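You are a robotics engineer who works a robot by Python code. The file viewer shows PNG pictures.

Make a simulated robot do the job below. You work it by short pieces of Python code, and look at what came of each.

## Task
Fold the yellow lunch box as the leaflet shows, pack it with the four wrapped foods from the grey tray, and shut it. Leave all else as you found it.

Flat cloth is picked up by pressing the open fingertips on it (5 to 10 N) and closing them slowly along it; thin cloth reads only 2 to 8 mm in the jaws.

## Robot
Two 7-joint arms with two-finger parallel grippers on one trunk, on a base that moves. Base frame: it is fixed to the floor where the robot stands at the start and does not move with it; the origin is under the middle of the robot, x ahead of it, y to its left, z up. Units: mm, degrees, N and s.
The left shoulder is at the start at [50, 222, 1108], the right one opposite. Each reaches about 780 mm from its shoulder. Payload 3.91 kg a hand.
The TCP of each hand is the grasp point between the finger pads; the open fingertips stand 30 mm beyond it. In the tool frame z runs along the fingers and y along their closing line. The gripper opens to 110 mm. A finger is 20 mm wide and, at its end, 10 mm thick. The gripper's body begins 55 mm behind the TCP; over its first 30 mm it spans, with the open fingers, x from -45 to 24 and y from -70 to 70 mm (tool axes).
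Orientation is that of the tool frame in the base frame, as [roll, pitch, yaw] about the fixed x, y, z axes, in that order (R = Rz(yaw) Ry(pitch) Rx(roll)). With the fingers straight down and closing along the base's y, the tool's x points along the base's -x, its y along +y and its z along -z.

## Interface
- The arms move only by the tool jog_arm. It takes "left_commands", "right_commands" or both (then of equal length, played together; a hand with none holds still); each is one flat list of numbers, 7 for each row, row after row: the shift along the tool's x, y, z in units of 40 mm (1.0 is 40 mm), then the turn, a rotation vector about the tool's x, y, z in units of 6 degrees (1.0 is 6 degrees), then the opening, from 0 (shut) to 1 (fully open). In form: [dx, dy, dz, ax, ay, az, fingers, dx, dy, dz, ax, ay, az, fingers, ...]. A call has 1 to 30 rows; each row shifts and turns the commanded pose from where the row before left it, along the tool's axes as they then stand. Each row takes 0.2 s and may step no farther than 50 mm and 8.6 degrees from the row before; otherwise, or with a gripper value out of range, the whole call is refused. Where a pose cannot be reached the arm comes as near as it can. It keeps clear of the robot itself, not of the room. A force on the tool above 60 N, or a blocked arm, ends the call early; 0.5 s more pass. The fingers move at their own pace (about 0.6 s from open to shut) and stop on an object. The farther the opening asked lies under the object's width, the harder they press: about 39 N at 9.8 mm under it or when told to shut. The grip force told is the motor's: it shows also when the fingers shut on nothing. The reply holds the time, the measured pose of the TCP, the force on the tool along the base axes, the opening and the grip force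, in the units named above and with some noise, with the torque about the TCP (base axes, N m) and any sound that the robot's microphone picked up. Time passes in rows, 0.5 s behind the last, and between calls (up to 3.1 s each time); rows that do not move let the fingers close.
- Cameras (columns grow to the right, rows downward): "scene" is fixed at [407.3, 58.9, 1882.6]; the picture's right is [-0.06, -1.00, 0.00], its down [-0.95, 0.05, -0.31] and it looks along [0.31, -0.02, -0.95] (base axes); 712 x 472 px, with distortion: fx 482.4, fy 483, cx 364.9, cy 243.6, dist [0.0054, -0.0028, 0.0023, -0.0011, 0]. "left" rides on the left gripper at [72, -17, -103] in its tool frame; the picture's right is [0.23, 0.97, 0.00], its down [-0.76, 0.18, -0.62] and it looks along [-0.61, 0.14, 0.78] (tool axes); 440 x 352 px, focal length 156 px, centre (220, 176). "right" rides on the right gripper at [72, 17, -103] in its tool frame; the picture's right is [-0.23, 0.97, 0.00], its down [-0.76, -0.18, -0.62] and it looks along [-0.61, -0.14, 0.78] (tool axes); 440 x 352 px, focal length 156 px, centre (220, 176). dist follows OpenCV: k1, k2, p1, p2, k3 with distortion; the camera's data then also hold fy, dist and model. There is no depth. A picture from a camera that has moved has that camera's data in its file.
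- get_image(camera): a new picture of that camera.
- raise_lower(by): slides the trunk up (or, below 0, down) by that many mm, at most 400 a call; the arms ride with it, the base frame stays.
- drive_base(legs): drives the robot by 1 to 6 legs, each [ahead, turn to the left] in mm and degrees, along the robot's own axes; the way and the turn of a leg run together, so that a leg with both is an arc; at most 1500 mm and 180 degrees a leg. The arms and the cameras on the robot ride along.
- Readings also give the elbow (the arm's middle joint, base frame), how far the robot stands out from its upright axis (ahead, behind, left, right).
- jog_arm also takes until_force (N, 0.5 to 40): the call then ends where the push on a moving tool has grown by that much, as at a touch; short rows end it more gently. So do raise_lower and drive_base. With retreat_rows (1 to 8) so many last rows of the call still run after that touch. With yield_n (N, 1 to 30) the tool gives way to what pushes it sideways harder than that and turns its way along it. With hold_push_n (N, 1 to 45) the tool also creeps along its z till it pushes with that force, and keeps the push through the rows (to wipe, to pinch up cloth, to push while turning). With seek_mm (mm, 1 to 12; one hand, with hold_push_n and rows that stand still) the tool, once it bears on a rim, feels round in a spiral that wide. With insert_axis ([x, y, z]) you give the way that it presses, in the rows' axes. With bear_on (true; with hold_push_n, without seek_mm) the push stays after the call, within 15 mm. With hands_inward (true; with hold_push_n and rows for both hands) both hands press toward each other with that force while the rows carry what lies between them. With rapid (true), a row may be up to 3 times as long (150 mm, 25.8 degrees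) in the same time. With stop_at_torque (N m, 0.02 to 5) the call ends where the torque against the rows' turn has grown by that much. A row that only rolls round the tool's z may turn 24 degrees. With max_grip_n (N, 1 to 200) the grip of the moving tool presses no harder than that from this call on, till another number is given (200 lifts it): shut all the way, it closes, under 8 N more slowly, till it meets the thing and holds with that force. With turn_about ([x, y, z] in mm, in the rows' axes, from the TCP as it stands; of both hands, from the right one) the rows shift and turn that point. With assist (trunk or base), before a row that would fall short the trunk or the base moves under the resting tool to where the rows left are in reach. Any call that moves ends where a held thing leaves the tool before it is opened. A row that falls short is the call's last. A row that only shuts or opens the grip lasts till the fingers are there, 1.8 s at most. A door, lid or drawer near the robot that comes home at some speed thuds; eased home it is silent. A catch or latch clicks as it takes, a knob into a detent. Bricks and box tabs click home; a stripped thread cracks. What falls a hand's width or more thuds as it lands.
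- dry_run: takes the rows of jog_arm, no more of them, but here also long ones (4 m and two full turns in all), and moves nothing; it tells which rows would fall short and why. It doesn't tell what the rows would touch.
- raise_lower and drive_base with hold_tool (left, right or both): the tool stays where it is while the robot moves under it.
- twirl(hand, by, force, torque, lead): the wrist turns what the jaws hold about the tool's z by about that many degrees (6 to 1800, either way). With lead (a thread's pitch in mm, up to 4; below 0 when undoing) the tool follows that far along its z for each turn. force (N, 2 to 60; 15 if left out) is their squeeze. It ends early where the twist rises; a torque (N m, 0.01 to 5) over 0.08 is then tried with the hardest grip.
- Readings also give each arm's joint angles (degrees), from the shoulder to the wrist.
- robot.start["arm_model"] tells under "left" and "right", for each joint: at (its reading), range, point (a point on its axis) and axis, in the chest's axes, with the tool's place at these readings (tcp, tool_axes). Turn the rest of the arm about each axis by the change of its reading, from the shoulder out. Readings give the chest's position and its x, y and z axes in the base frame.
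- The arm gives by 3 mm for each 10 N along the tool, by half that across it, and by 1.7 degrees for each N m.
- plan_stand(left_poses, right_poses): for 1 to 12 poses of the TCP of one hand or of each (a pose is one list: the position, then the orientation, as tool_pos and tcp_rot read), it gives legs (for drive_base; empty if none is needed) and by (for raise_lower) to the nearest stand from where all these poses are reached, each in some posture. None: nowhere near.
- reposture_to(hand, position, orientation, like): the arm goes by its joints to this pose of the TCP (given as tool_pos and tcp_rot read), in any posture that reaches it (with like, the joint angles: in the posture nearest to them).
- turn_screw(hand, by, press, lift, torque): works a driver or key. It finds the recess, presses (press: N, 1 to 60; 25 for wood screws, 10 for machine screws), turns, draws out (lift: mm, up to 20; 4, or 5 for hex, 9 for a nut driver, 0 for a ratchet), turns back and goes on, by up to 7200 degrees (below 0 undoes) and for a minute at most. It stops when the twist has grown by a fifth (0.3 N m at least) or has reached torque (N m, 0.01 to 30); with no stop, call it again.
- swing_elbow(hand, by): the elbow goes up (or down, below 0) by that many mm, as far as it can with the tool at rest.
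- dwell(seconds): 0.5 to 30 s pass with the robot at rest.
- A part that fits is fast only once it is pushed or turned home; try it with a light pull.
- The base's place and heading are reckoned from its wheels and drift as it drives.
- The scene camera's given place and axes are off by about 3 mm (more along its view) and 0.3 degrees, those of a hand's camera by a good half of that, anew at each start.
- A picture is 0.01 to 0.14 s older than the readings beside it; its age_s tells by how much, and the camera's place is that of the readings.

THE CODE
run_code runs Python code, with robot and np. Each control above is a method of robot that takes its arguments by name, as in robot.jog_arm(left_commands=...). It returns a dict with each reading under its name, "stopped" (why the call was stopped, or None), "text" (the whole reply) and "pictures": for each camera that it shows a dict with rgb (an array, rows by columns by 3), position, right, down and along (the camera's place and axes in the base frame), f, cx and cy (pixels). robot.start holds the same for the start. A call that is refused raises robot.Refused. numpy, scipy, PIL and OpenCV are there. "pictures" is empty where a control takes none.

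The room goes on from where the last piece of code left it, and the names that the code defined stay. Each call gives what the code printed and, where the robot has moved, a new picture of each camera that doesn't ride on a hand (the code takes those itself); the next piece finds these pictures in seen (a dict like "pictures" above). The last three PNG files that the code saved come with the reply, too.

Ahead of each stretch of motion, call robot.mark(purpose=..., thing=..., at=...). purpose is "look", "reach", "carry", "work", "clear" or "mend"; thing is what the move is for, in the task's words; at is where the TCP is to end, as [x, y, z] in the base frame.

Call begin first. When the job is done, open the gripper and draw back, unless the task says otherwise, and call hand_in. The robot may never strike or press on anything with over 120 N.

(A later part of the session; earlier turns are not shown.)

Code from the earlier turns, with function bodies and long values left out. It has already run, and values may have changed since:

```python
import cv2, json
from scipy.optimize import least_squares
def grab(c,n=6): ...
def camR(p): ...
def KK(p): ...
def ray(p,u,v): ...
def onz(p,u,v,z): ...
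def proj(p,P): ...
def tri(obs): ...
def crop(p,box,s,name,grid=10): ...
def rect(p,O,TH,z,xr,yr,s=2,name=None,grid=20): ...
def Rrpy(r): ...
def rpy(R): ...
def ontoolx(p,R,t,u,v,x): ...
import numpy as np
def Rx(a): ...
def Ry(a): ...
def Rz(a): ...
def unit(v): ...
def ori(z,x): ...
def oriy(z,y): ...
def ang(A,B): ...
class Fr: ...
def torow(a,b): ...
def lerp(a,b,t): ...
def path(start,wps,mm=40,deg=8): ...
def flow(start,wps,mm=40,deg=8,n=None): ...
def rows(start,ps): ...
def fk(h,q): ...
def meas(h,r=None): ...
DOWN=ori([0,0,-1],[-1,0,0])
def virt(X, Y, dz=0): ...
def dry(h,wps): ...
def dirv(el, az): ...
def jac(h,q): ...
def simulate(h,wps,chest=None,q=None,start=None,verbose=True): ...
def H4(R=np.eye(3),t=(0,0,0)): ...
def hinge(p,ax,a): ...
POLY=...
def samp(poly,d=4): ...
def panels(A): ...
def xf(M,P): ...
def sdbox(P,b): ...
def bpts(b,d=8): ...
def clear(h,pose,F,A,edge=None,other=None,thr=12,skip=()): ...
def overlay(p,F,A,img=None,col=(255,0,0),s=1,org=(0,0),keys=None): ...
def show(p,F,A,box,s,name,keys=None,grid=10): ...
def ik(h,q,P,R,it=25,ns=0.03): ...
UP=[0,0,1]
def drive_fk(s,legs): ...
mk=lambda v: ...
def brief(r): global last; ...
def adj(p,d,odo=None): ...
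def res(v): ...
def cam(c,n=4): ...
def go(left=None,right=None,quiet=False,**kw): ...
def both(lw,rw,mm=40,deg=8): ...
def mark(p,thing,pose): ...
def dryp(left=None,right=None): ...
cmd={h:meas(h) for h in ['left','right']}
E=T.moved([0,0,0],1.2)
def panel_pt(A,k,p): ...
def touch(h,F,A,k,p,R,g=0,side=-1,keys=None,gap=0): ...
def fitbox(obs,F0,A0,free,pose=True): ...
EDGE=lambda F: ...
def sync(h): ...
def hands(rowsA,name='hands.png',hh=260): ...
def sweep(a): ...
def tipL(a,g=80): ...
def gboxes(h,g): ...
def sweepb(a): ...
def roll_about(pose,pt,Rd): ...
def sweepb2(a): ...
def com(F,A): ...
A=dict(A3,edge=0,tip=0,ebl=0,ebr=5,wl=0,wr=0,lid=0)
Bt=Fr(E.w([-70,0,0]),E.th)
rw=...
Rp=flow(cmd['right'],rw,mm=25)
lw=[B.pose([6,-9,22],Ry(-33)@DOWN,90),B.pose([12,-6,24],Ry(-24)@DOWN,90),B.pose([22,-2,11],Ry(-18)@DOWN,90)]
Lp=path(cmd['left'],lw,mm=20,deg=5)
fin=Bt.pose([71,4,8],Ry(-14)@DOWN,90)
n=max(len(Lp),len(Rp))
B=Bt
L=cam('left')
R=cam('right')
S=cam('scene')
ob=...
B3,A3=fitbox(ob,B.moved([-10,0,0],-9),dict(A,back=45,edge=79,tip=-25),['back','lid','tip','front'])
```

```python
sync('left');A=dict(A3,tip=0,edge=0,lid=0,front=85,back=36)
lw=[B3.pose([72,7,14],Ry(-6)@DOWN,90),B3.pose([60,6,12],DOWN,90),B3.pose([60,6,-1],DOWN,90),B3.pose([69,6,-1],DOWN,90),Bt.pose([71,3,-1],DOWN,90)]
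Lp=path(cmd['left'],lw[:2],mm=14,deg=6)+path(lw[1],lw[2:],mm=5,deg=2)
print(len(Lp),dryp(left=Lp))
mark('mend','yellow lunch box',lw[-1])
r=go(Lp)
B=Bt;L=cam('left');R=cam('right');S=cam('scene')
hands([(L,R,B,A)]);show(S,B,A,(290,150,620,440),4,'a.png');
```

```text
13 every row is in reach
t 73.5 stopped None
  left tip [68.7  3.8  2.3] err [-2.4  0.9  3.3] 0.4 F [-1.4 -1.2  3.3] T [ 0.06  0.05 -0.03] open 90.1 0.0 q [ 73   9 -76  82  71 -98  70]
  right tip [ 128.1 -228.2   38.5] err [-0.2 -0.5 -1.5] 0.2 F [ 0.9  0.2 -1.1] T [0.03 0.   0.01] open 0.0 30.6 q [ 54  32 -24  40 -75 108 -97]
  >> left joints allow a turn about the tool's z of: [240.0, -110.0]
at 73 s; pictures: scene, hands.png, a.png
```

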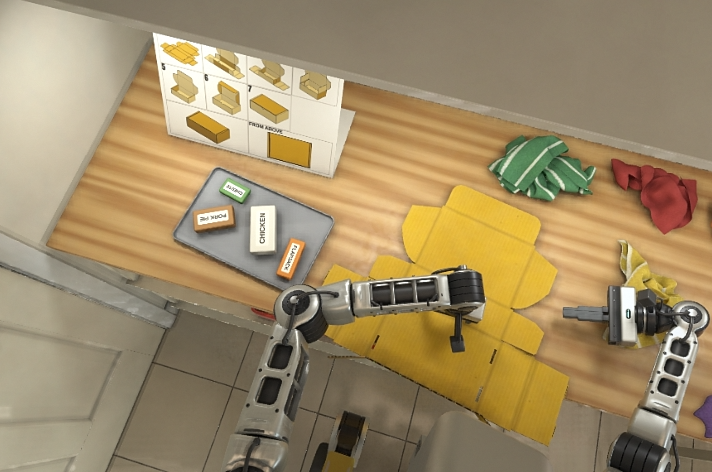

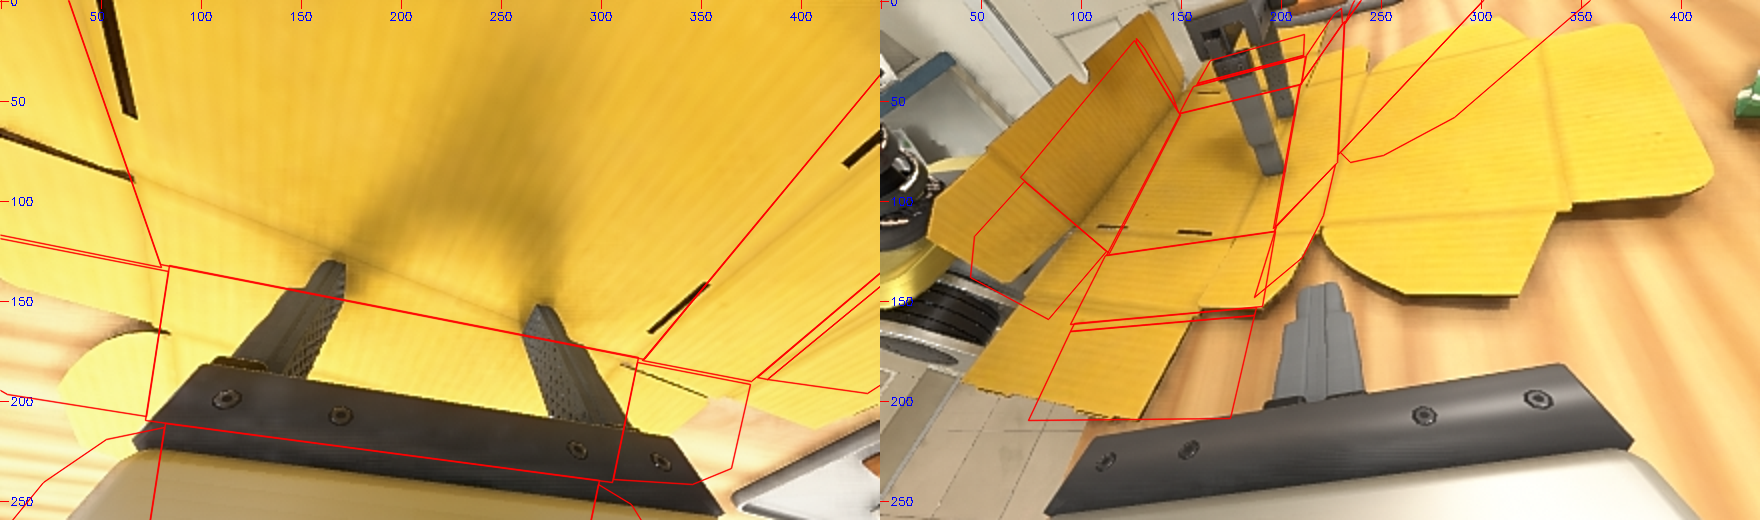

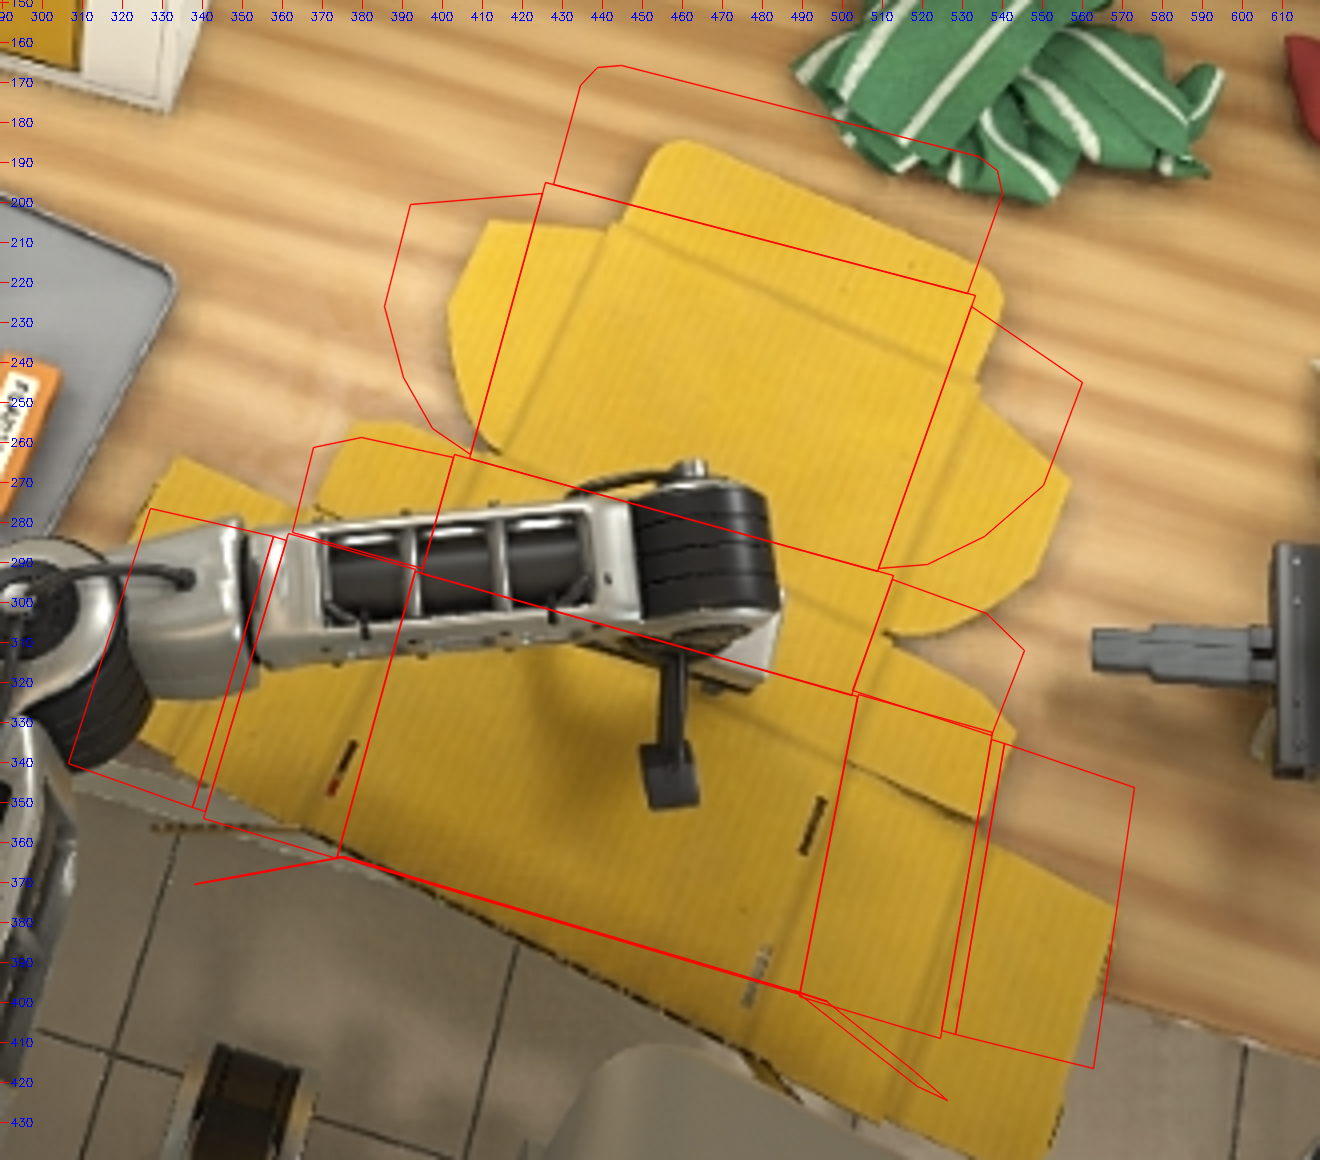

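```python
ob=[(S,'base',(72.5,273),(333.7,264)),(S,'base',(72.5,-273),(568.5,376.5)),(S,'base',(80,-120.5),(501,339.5)),(S,'base',(42.3,-116.5),(492.8,356)),(S,'base',(-42.3,-116.5),(478.5,393.5)),(S,'base',(-42.3,116.5),(375,341.5)),(R,'base',(42.3,-116.5),(157.5,116)),(R,'base',(-42.3,-116.5),(116,113.3)),(L,'base',(80,-120.5),(67,90)),(L,'base',(80,120.5),(310,181)),(L,'base',(42.3,116.5),(340,153.5)),
(S,'lid',(306,111),(441.5,205.3)),(S,'lid',(306,-111),(535,246)),(S,'lid',(277,175),(411.5,204.5)),(S,'lid',(277,-175),(557,269.5)),(R,'lid',(277,-175),(319,147)),(R,'lid',(153,-111),(221.5,113.5)),(S,'back',(133,194),(377,255))]
B3,A3=fitbox(ob,B3,dict(A,back=12,edge=79,tip=-4),['back','lid','tip'])
print(E.l(B3.o),B3.th-E.th,'com',com(B3,A3))
A=dict(A3,tip=0,edge=0)
# tipped about the counter edge: express as a frame with a tilted rotation
class Fr3(Fr):
    def __init__(s,o,R): s.o=np.array(o,float);s.R=R;s.th=0
def tipped(F,a):
    c=E.w([-104.8,0,-2]);Q=E.R@Ry(-a)@E.R.T;return Fr3(c+Q@(F.o-c),Q@F.R)
def tipL(a): return E.pose(xf(hinge([-104.8,0,-2],[0,-1,0],a),[[-143,16,0.5]])[0],Ry(-a*.5)@DOWN,90)
for a in (0,10,20): print(a,clear('left',tipL(a),tipped(B3,a),A,thr=12),clear('right',meas('right'),tipped(B3,a),A,thr=20))
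for b in (5,12,33):
    F=tipped(B3,20);print(b,[B3.l(F.w(panel_pt(dict(A,back=b),'lid',(x,-111,-2)))) for x in (151,180,209)])
```

```text
fit [-2.2  2.8 -1.2  3.3  4.8 -3.8] res [ 0.4  0.6 -0.1 -1.4 -0.4 -0.2  0.  -1.3  0.2 -0.9  0.5  0.5 -0.7 -0.5 -0.   0.4 -1.2 -0.4  2.1  0.7 -2.   1.7  0.7 -0.2 -1.5 -0.9  0.2  0.3 -0.7 -0.9 -1.9
 -0.8 -1.  -0.2  0.6  1.1]
[-84.55   9.68   0.  ] -9.69705922926897 com [-2.36 -4.38 10.48]
0 [(1.0, 'fa', 'base'), (1.0, 'fb', 'base'), (1.2, 'fa', 'front'), (1.2, 'fa2', 'front')] []
10 [(0.2, 'fa', 'base'), (0.3, 'fb', 'base'), (1.6, 'fa', 'front'), (3.8, 'fa2', 'front')] []
20 [(-0.5, 'fa', 'base'), (-0.4, 'fb', 'base'), (1.7, 'fa', 'front'), (6.4, 'fa2', 'front')] []
5 [array([ 139.84, -112.89,   55.31]), array([ 165.08, -113.46,   69.59]), array([ 190.32, -114.03,   83.86])]
12 [array([ 135.79, -113.38,   63.11]), array([ 159.1 , -114.14,   80.35]), array([ 182.41, -114.9 ,   97.58])]
33 [array([ 118.41, -114.69,   82.78]), array([ 133.99, -115.94,  107.2 ]), array([ 149.57, -117.2 ,  131.63])]
at 73 s; pictures: none, as the robot has not moved
```

```python
def tipL(a): return E.pose(xf(hinge([-104.8,0,-2],[0,-1,0],a),[[-140,16,0.5]])[0],Ry(-a*.5)@DOWN,90)
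sync('left');cmd['left']=(cmd['left'][0]-[0,0,2],cmd['left'][1],90/110)
lw=[E.pose([-8,5,6],DOWN,90),E.pose([-136,16,6],DOWN,90)]
Lp=path(cmd['left'],lw,mm=35)+[tipL(a) for a in (0,5,10,15,19,21)]
print(dryp(left=Lp))
mark('mend','back wall of the lunch box',Lp[-1])
r=go(Lp)
L=cam('left');R=cam('right');S=cam('scene');F=tipped(B3,21);B=B3
hands([(L,R,F,dict(A,back=10))]);show(S,F,dict(A,back=10),(290,130,620,460),4,'a.png');
```

```text
every row is in reach
t 75.9 stopped None
  left tip [-69.3  18.2 -12.2] err [-0.8  2.1  0.1] 0.4 F [-0.2  1.3  2.2] T [-0.15 -0.08  0.  ] open 90.2 0.1 q [ 73  15 -90 121  64 -98 105]
  right tip [ 128.2 -228.1   38.4] err [-0.1 -0.5 -1.6] 0.1 F [1.6 0.  0. ] T [0.02 0.03 0.  ] open 0.0 30.4 q [ 54  32 -24  40 -75 108 -97]
  >> left joints allow a turn about the tool's z of: [280.0, -80.0]
at 76 s; pictures: scene, hands.png, a.png
```

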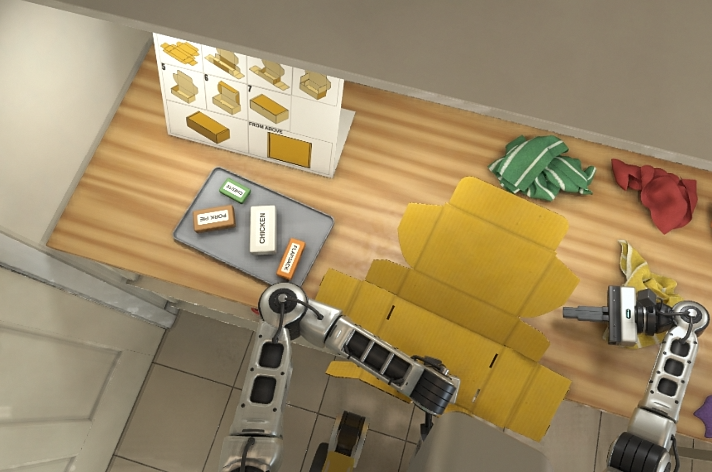

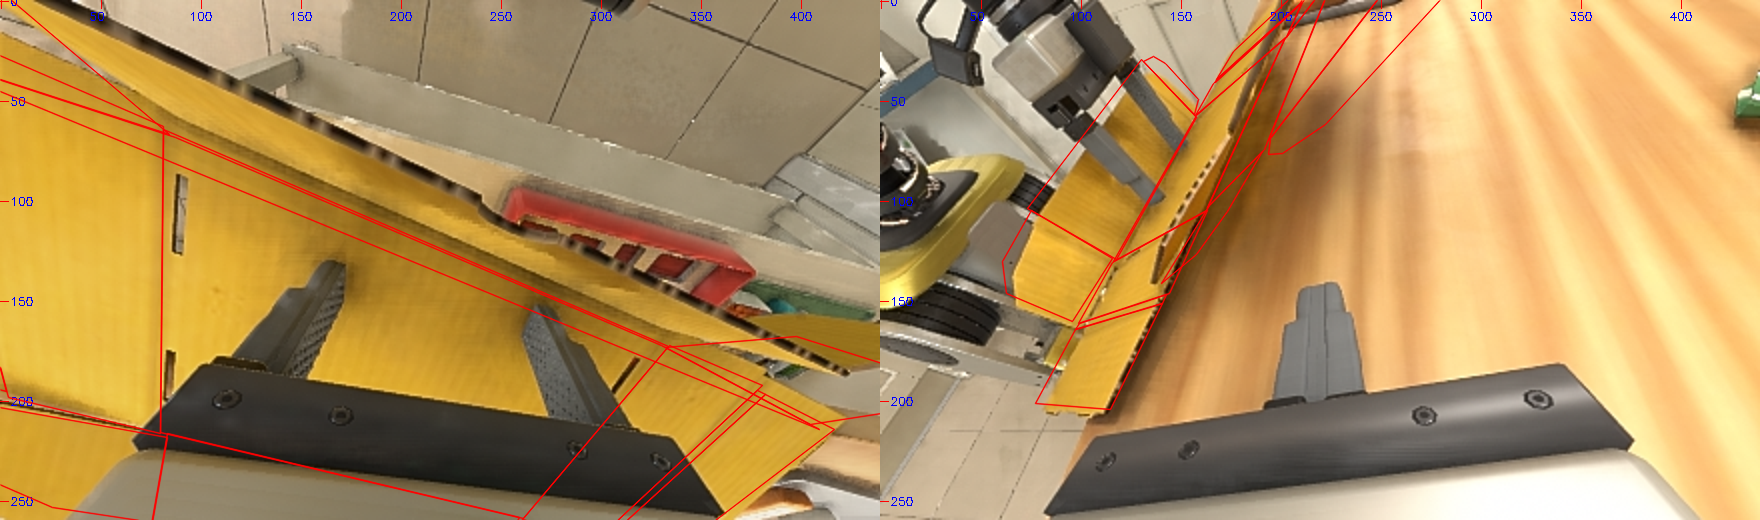

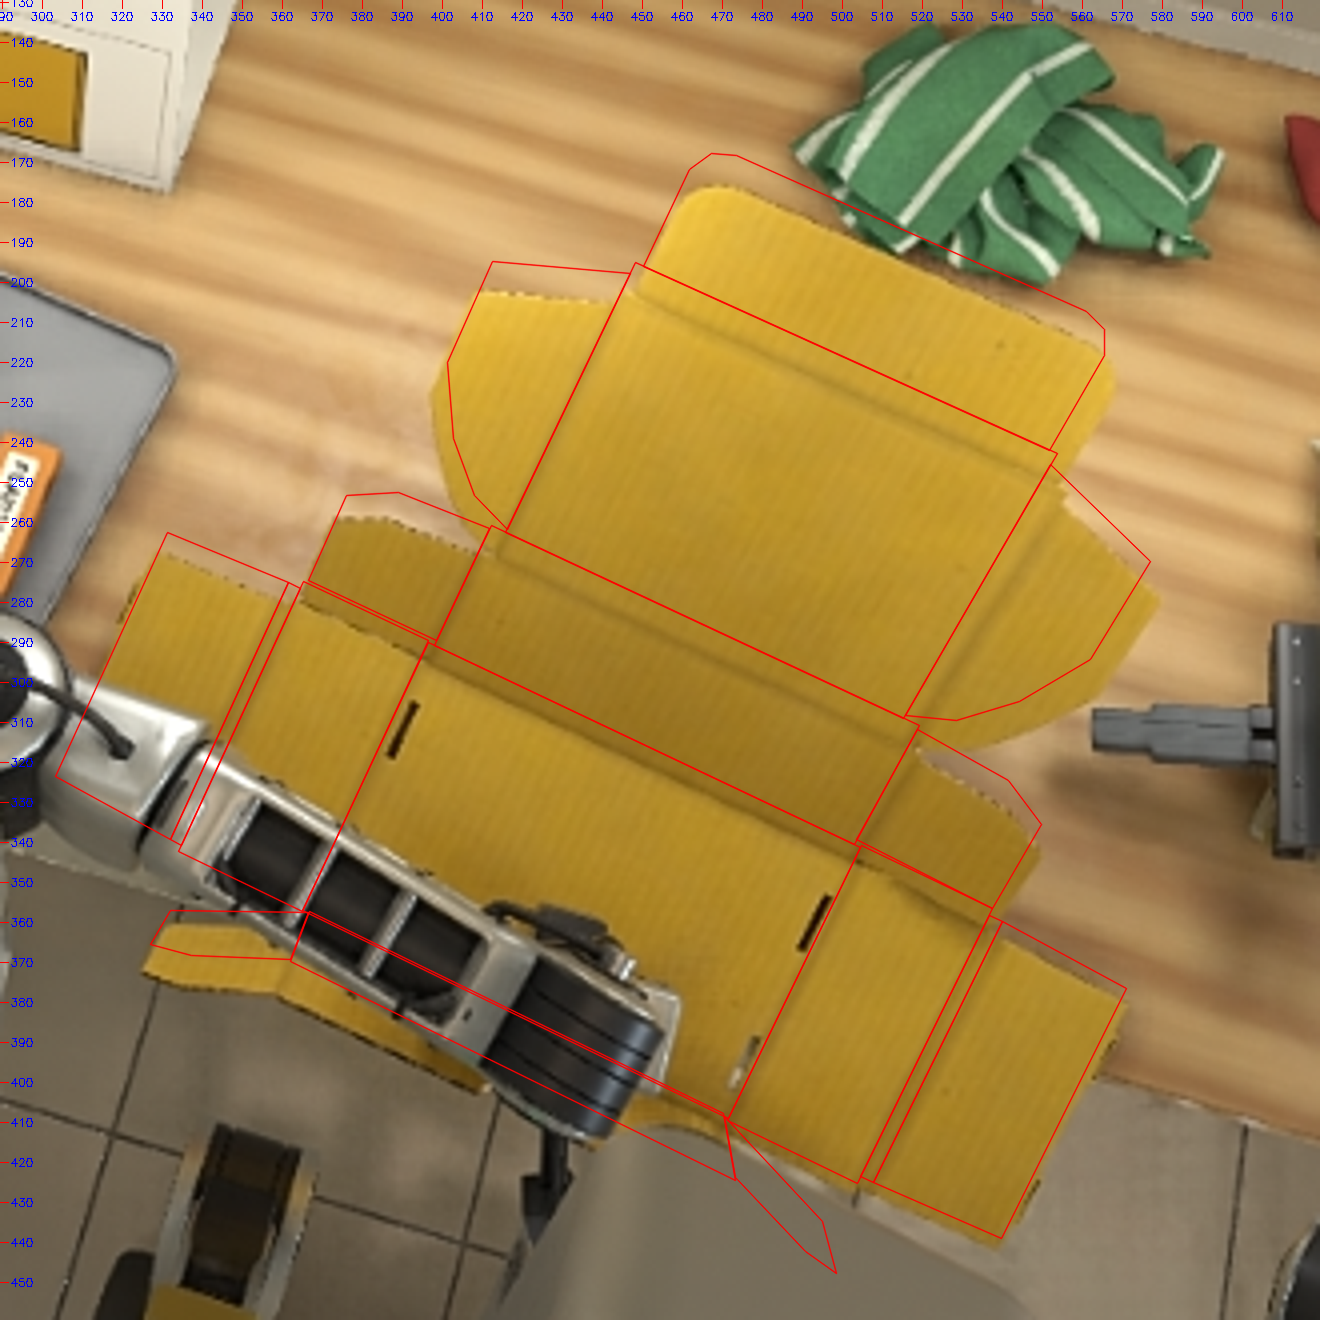

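```python
ob=[(S,'base',(72.5,273),(330.5,267.5)),(S,'base',(72.5,-273),(571,378.5)),(S,'base',(-72.5,-273),(539,441.5)),(S,'base',(42.3,-116.5),(493,360.3)),(S,'base',(-42.3,-116.5),(476,395)),(S,'base',(42.3,116.5),(390,312)),(L,'base',(-42.3,-116.5),(90,106.5)),(R,'base',(72.5,-273),(117,205)),
(S,'lid',(306,111),(447,201)),(S,'lid',(306,-111),(556,251)),(S,'lid',(277,175),(409,202.3)),(S,'lid',(277,-175),(579.5,279)),(S,'back',(133,194),(374,259.3)),(S,'back',(133,-194),(549.5,342)),(R,'back',(82,-194),(139,141)),(S,'front',(-152,119.5),(359,378)),(S,'efl',(-133,194),(325,373))]
def f(v):
    F=tipped(B3.moved([v[0],v[1],0],v[2]),v[3]);M=panels(dict(A,back=v[4],lid=v[5],front=v[6]));return np.concatenate([proj(p,F.w(xf(M[k],[[*pt,0]])))[0]-uv for p,k,pt,uv in ob])
s=least_squares(f,[-5,0,0,22,15,3,85]);print(s.x,s.fun.round(1))
B4=B3.moved([s.x[0],s.x[1],0],s.x[2]);Ft=tipped(B4,s.x[3]);A.update(back=s.x[4],lid=s.x[5],front=s.x[6]);print(E.l(B4.o),B4.th-E.th)
Rr=ori(dirv(13,92),UP)
prop=touch('right',B4,dict(back=40),'lid',(212,-102),Rr)
print(B4.l(prop[0]+30*prop[1][:,2]),clear('right',prop,Ft,A,thr=20),clear('right',prop,B4,dict(A,back=40),thr=20))
pre=(prop[0]+B4.R@[-8,-88,-14],prop[1],0);pre2=(prop[0]+B4.R@[0,0,-12],prop[1],0)
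Rp=flow(cmd['right'],[pre,pre2,prop],mm=25);print(dryp(right=Rp));simulate('right',[pre,prop])
print([clear('right',p,Ft,A,thr=10) for p in Rp])
```

```text
[-7.15 -0.98  0.35 22.89 24.11 -7.02 77.76] [-1.  -0.8 -0.5  0.8 -0.  -0.4  0.1 -1.3 -0.5 -0.1  0.7 -1.1 -0.6  1.5 -5.7 -0.9 -1.4  1.3 -1.2  0.2 -0.1 -0.4 -0.7 -0.5 -1.   0.4 -0.2 -0.7  1.6  3.4  0.1
  0.6  0.4 -1. ]
[-91.76   9.92   0.  ] -9.34789358425174
[ 190.85 -102.     72.62] [(1.7, 'body', 'wr'), (13.3, 'body', 'ebr'), (15.5, 'fb2', 'wr')] [(-8.0, 'fa2', 'wr'), (-7.3, 'fb2', 'wr'), (-4.9, 'fb', 'wr'), (-4.7, 'fb', 'lid'), (-2.6, 'fa', 'wr'), (-2.3, 'fa', 'lid'), (2.0, 'body', 'wr'), (14.4, 'fa2', 'lid'), (15.8, 'fb2', 'lid')]
every row is in reach
right 0 [ 37  40 -19  65 -60  88 -84] err 0 0 worst 0 elb [ 205. -407. -175.] wr [ 492. -433. -161.]
right 1 [ 41  34 -27  70 -63  77 -77] err 0 0 worst 0 elb [ 228. -382. -178.] wr [ 513. -347. -147.]
[[], [], [], [], [], [], [(1.7, 'body', 'wr')]]
at 76 s; pictures: scene
```

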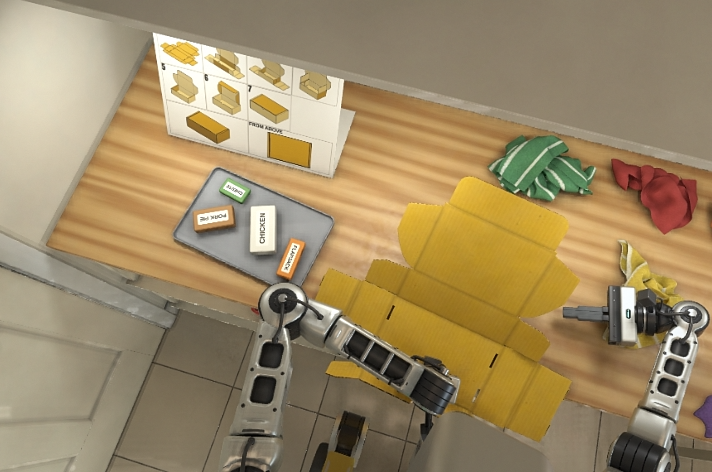

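```python
Bf=Fr(E.w([-68,4,0]),E.th)
propf=lambda F:F.pose([190,-108,72],Rr,0)
prop=propf(B4);pre=(prop[0]+B4.R@[-8,-85,-14],prop[1],0);pre2=(prop[0]+B4.R@[0,-10,-10],prop[1],0)
Rp=flow(cmd['right'],[pre,pre2,prop],mm=28)
Rl=Ry(-15)@DOWN
lw1=[E.pose([-140,14,20],Ry(-8)@DOWN,90),E.pose([-146,12,88],Ry(-10)@DOWN,90),E.pose([-180,8,94],Ry(-12)@DOWN,90),E.pose([-218,5,76],Rl,90),E.pose([-200,4,10],Rl,90)]
Lp1=path(cmd['left'],lw1[:1],mm=11)+path(lw1[0],lw1[1:],mm=36)
fin=Bf.pose([-91,0,9],Rl,90)
Lp2=path(lw1[-1],[fin],mm=8);Rp2=flow(prop,[propf(Bf)],n=len(Lp2))
Af=dict(A,back=40,lid=0,front=80)
print([clear('left',p,B4,Af,thr=4) for p in Lp1[3:]],clear('left',fin,Bf,Af,thr=5))
t=dryp(left=Lp1+Lp2);print(t,dryp(right=Rp+Rp2))
if 'every row' in t:
    mark('mend','back wall of the lunch box',prop)
    go(right=Rp,quiet=True)
    mark('mend','yellow lunch box',fin)
    r=go(Lp1+Lp2,[prop]*len(Lp1)+Rp2)
    B=Bf;A=Af;L=cam('left');R=cam('right');S=cam('scene')
    hands([(L,R,B,A)]);show(S,B,A,(290,130,620,460),4,'a.png');
```

```text
[[], [], [], [], [], [], []] [(-0.3, 'fa', 'front'), (-0.3, 'fb', 'front'), (0.6, 'fa2', 'front'), (0.6, 'fb2', 'front')]
every row is in reach every row is in reach
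t 81.1 stopped None
  left tip [-72.2 -17.2   8.2] err [ 0.4  0.7 -0.8] 0.7 F [-0.7 -0.2  0.6] T [-0.    0.07  0.1 ] open 90.3 0.1 q [ 89   9 -99 125  71 -90 118]
  right tip [222.  -75.7  70.3] err [-0.6  1.6 -1.6] 0.4 F [0.2 0.2 0.3] T [ 0.   -0.01  0.01] open 0.0 30.4 q [ 58  19 -24  37 -73  95 -90]
  >> left joints allow a turn about the tool's z of: [290.0, -60.0]
  >> right joints allow a turn about the tool's z of: [260.0, -80.0]
at 81 s; pictures: scene, hands.png, a.png
```

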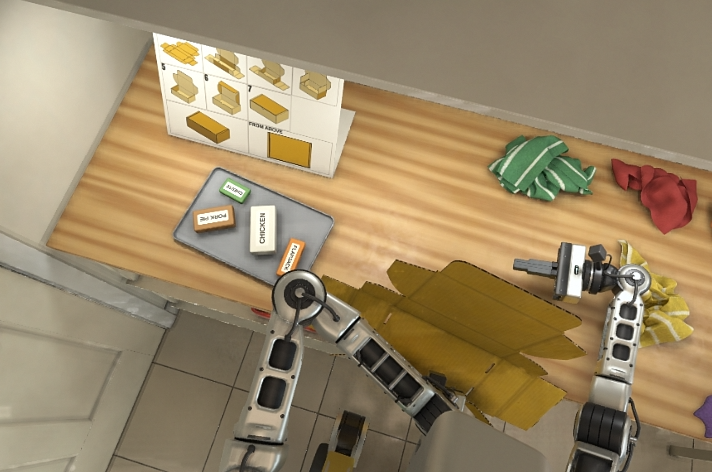

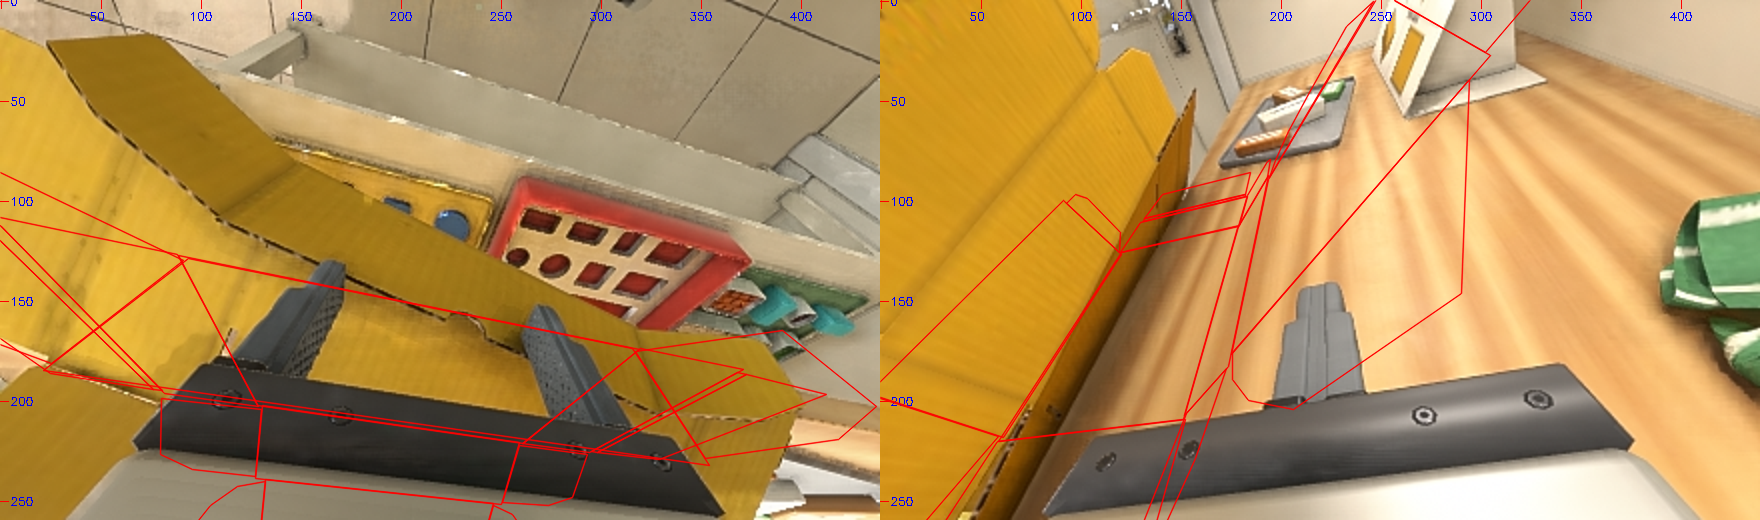

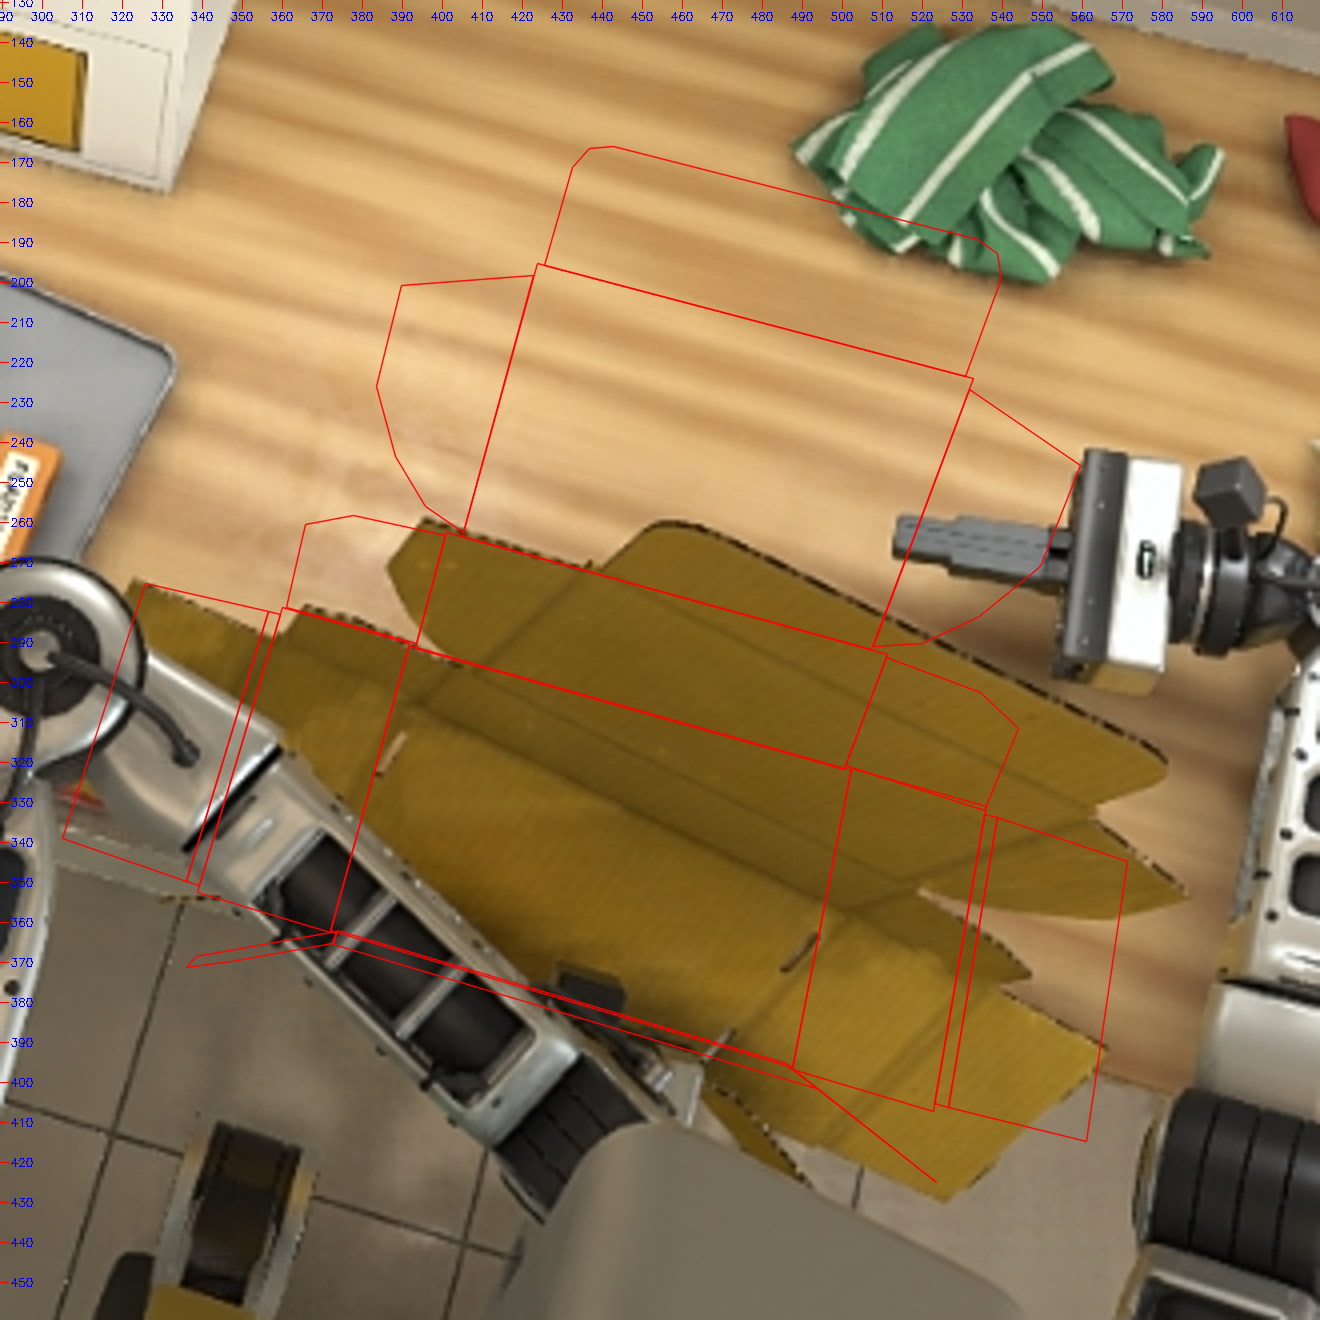

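```python
crop(S,(300,240,600,450),5,'a.png');crop(L,(0,0,440,260),4,'b.png');crop(R,(0,0,250,260),4,'c.png');
```

```text
at 81 s; pictures: a.png, b.png, c.png
```

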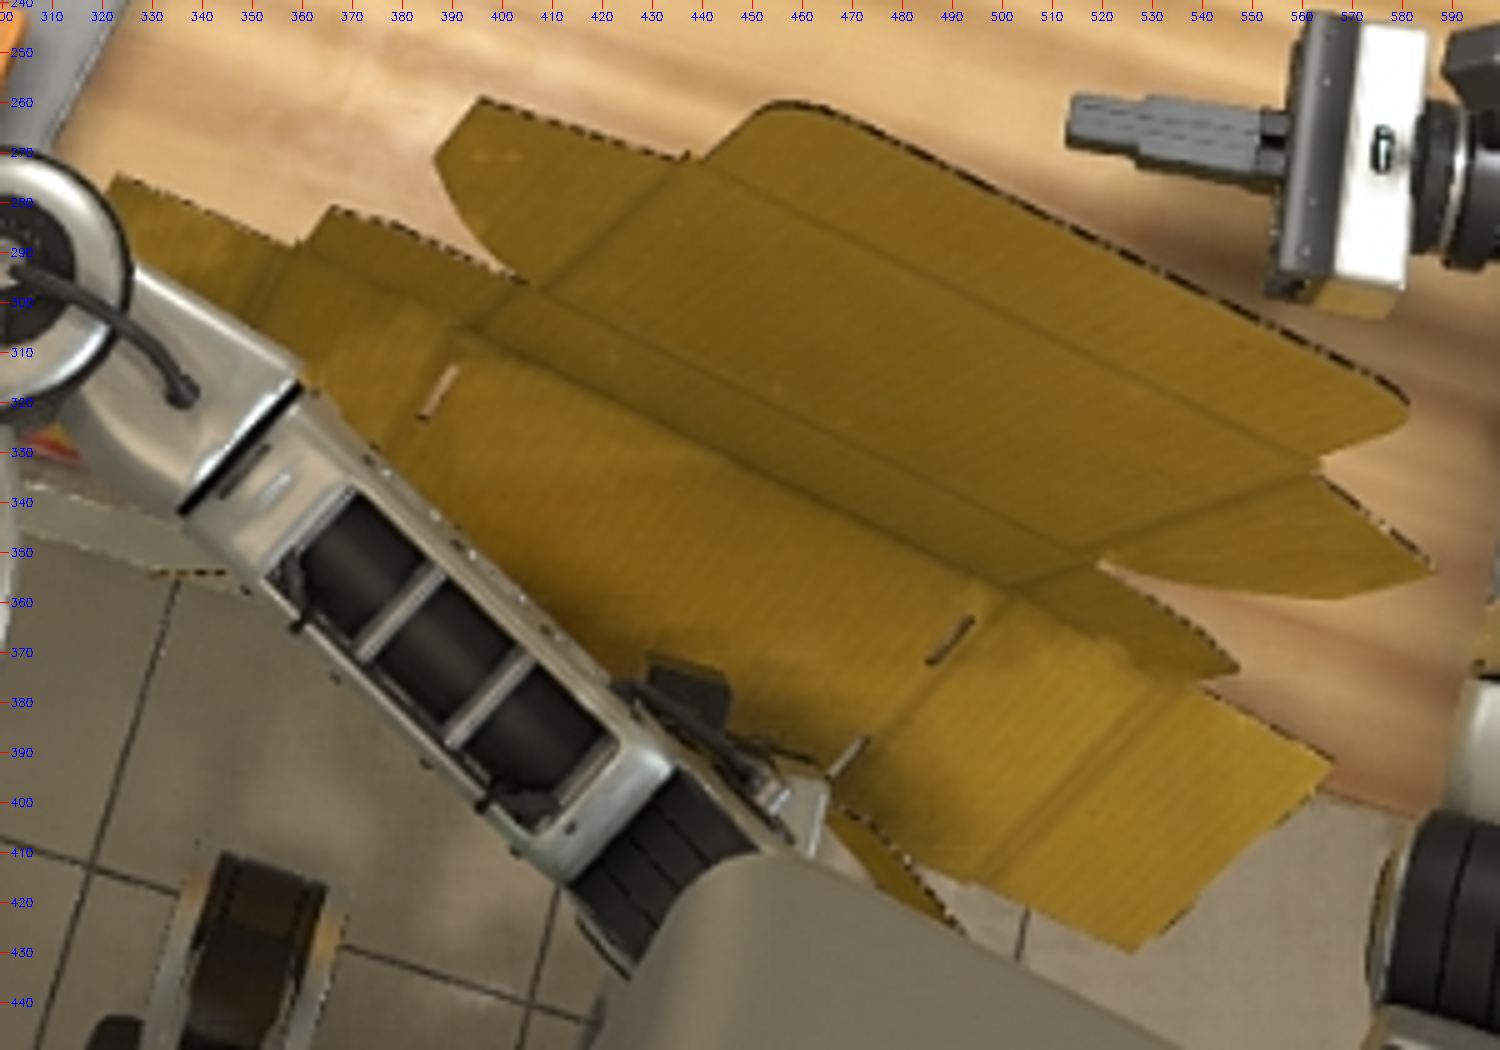

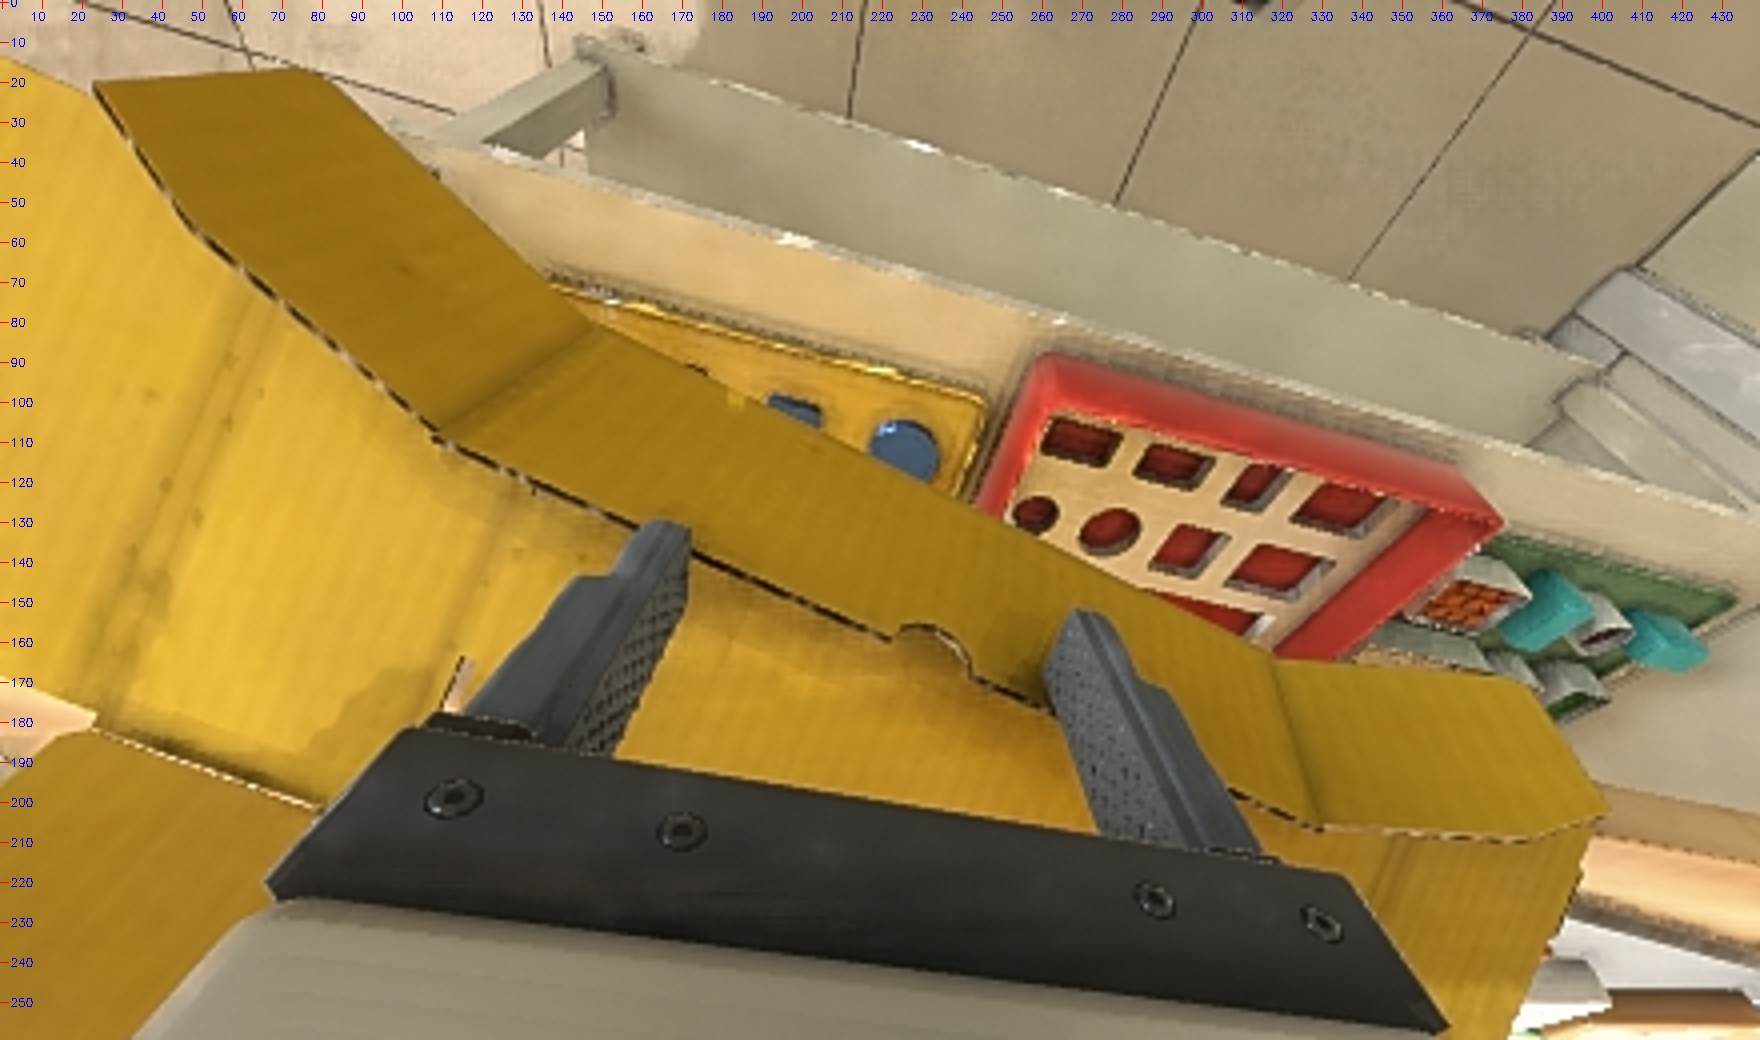

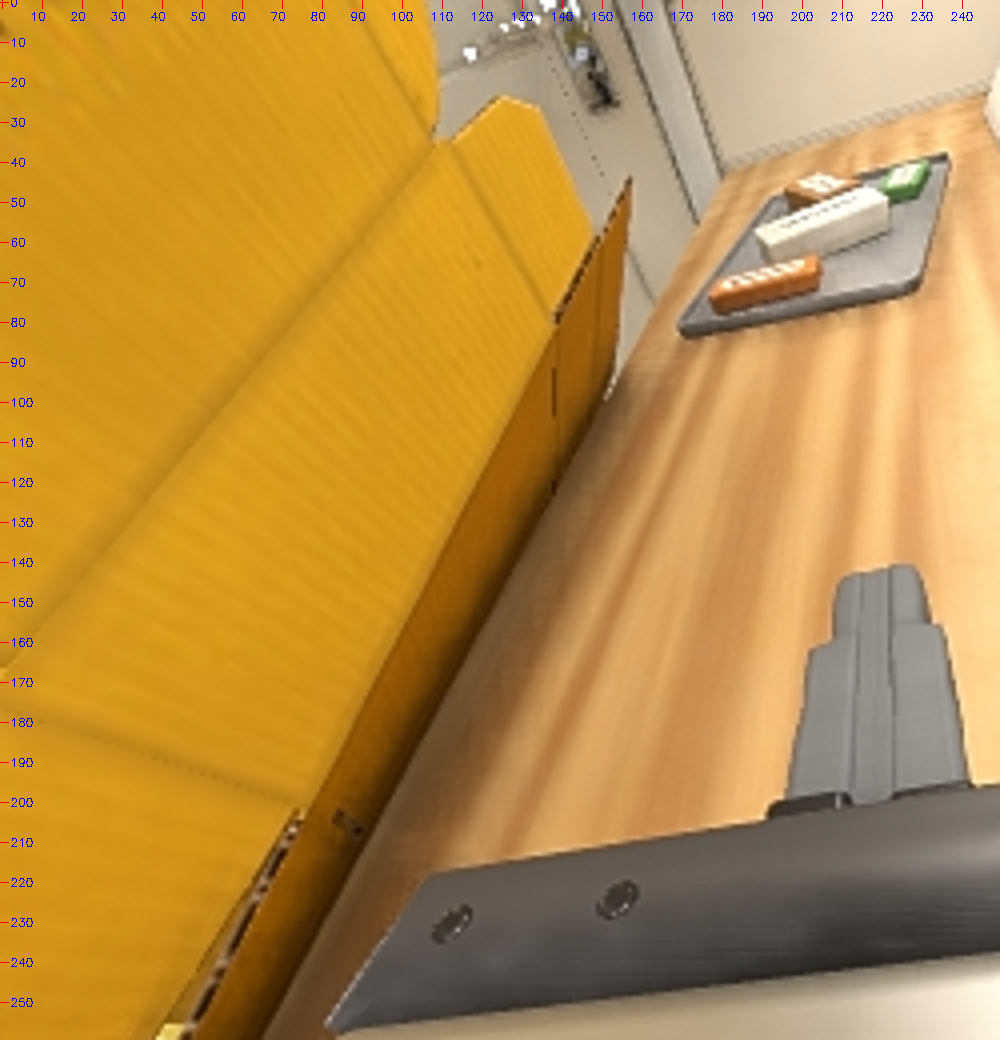

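```python
ob=[(S,'base',(72.5,273),(323,274.3)),(S,'base',(72.5,-273),(566.5,392)),(S,'base',(-72.5,-273),(526,430)),(S,'base',(42.3,-116.5),(489.8,367.8)),(S,'base',(-42.3,-116.5),(468.5,391.5)),(S,'base',(42.3,116.5),(387.3,318)),(S,'base',(79,-119.5),(502,356.5)),(S,'base',(79,119.5),(394,304.5)),(L,'base',(80,-120.5),(79.5,202)),(L,'base',(-79,-119.5),(148,80)),(L,'base',(-79,119.5),(318,163)),(R,'base',(72.5,273),(157,43.5)),(R,'base',(80,120.5),(138.5,80)),(R,'base',(80,-120.5),(74.5,202.5)),
(S,'lid',(306,111),(437.5,269.8)),(S,'lid',(306,-111),(564.5,333.5)),(S,'lid',(277,175),(396,259)),(S,'lid',(277,-175),(587,353.5)),(S,'back',(133,194),(365.7,280.7)),(S,'back',(133,-194),(547.7,373.3)),(R,'back',(133,194),(133.5,26)),(R,'back',(151,119.5),(112,35)),
(L,'front',(-152,-119.5),(108,109)),(L,'front',(-152,119.5),(329,206.5)),(L,'efr',(-133,-194),(23,20)),(L,'efl',(-133,194),(401,202.5))]
def F6(v): 
    return Fr3(E.w(v[:3]),E.R@Ry(-v[3])@Rx(v[4])@Rz(v[5]))
def f(v):
    F=F6(v);M=panels(dict(back=v[6],lid=v[7],front=v[8],efr=v[9],efl=v[10]));return np.concatenate([proj(p,F.w(xf(M[k],[[*pt,0]])))[0]-uv for p,k,pt,uv in ob])
s=least_squares(f,[-105,10,5,40,0,-10,40,0,130,-22,-26]);print(s.x,s.fun.round(1));v6=s.x
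Fq=F6(v6);Aq=dict(back=v6[6],lid=v6[7],front=v6[8],efr=v6[9],efl=v6[10])
print('com',com(Fq,Aq));mL=meas('left');print(clear('left',mL,Fq,Aq,thr=15))
for y in (-273,-123,0,123,273): print(y,'edge in box',Fq.l(E.w([-104.8,y+v6[1],-2])))
for nm,pt in dict(front_crease=('base',(-79,0,0)),front_top=('front',(-152,0,0)),back_crease=('base',(79,0,0)),lid_crease=('back',(151,0,0)),tuck_end=('tuck',(373,0,0))).items(): print(nm,E.l(Fq.w(panel_pt(Aq,*pt))))
for sy in (-50,50): print('tip',E.l(mL[0]+mL[1]@[0,sy,30]),Fq.l(mL[0]+mL[1]@[0,sy,30]))
show(L,Fq,Aq,(0,0,440,260),3,'b.png');show(S,Fq,Aq,(300,240,600,450),4,'a.png');
```

```text
[-101.84   13.38    4.41   51.11   -0.49  -12.88   30.07    0.94  139.    -21.74  -27.43] [ 1.9 -0.2  0.3  1.4  0.2  0.9  0.6  0.6  1.2  0.4  1.6  0.4 -0.7  1.7  1.1  1.2 13.6  3.8  1.4 -0.8 -1.8 -0.3  0.7  0.6 -2.2  0.8 -4.5  0.1  1.5  1.2 -0.9
 -0.5  1.6  0.3  0.7  0.2  2.   0.2  1.4 -2.8 -0.   1.2 -2.3 -0.4 -0.3 -0.6 -0.4  1.2 -0.9  0.1 -0.8 -1.1]
com [-79.92  -3.89  85.26]
[(1.0, 'fb', 'front'), (1.6, 'fa', 'front')]
-273 edge in box [  54.16 -267.64   -4.07]
-123 edge in box [  20.73 -121.41   -2.78]
0 edge in box [-6.68 -1.51 -1.72]
123 edge in box [-34.09 118.39  -0.66]
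273 edge in box [-67.51 264.61   0.63]
front_crease [-150.08   30.99  -55.63]
front_top [-151.94   18.96   15.71]
back_crease [-53.6   -4.22  64.44]
lid_crease [-43.83 -17.68 133.98]
tuck_end [-16.67 -59.09 350.37]
tip [-158.16  -45.06    7.78] [-18.81 -64.65  45.45]
tip [-159.06   54.93    8.62] [-41.    32.83  47.54]
at 81 s; pictures: b.png, a.png
```

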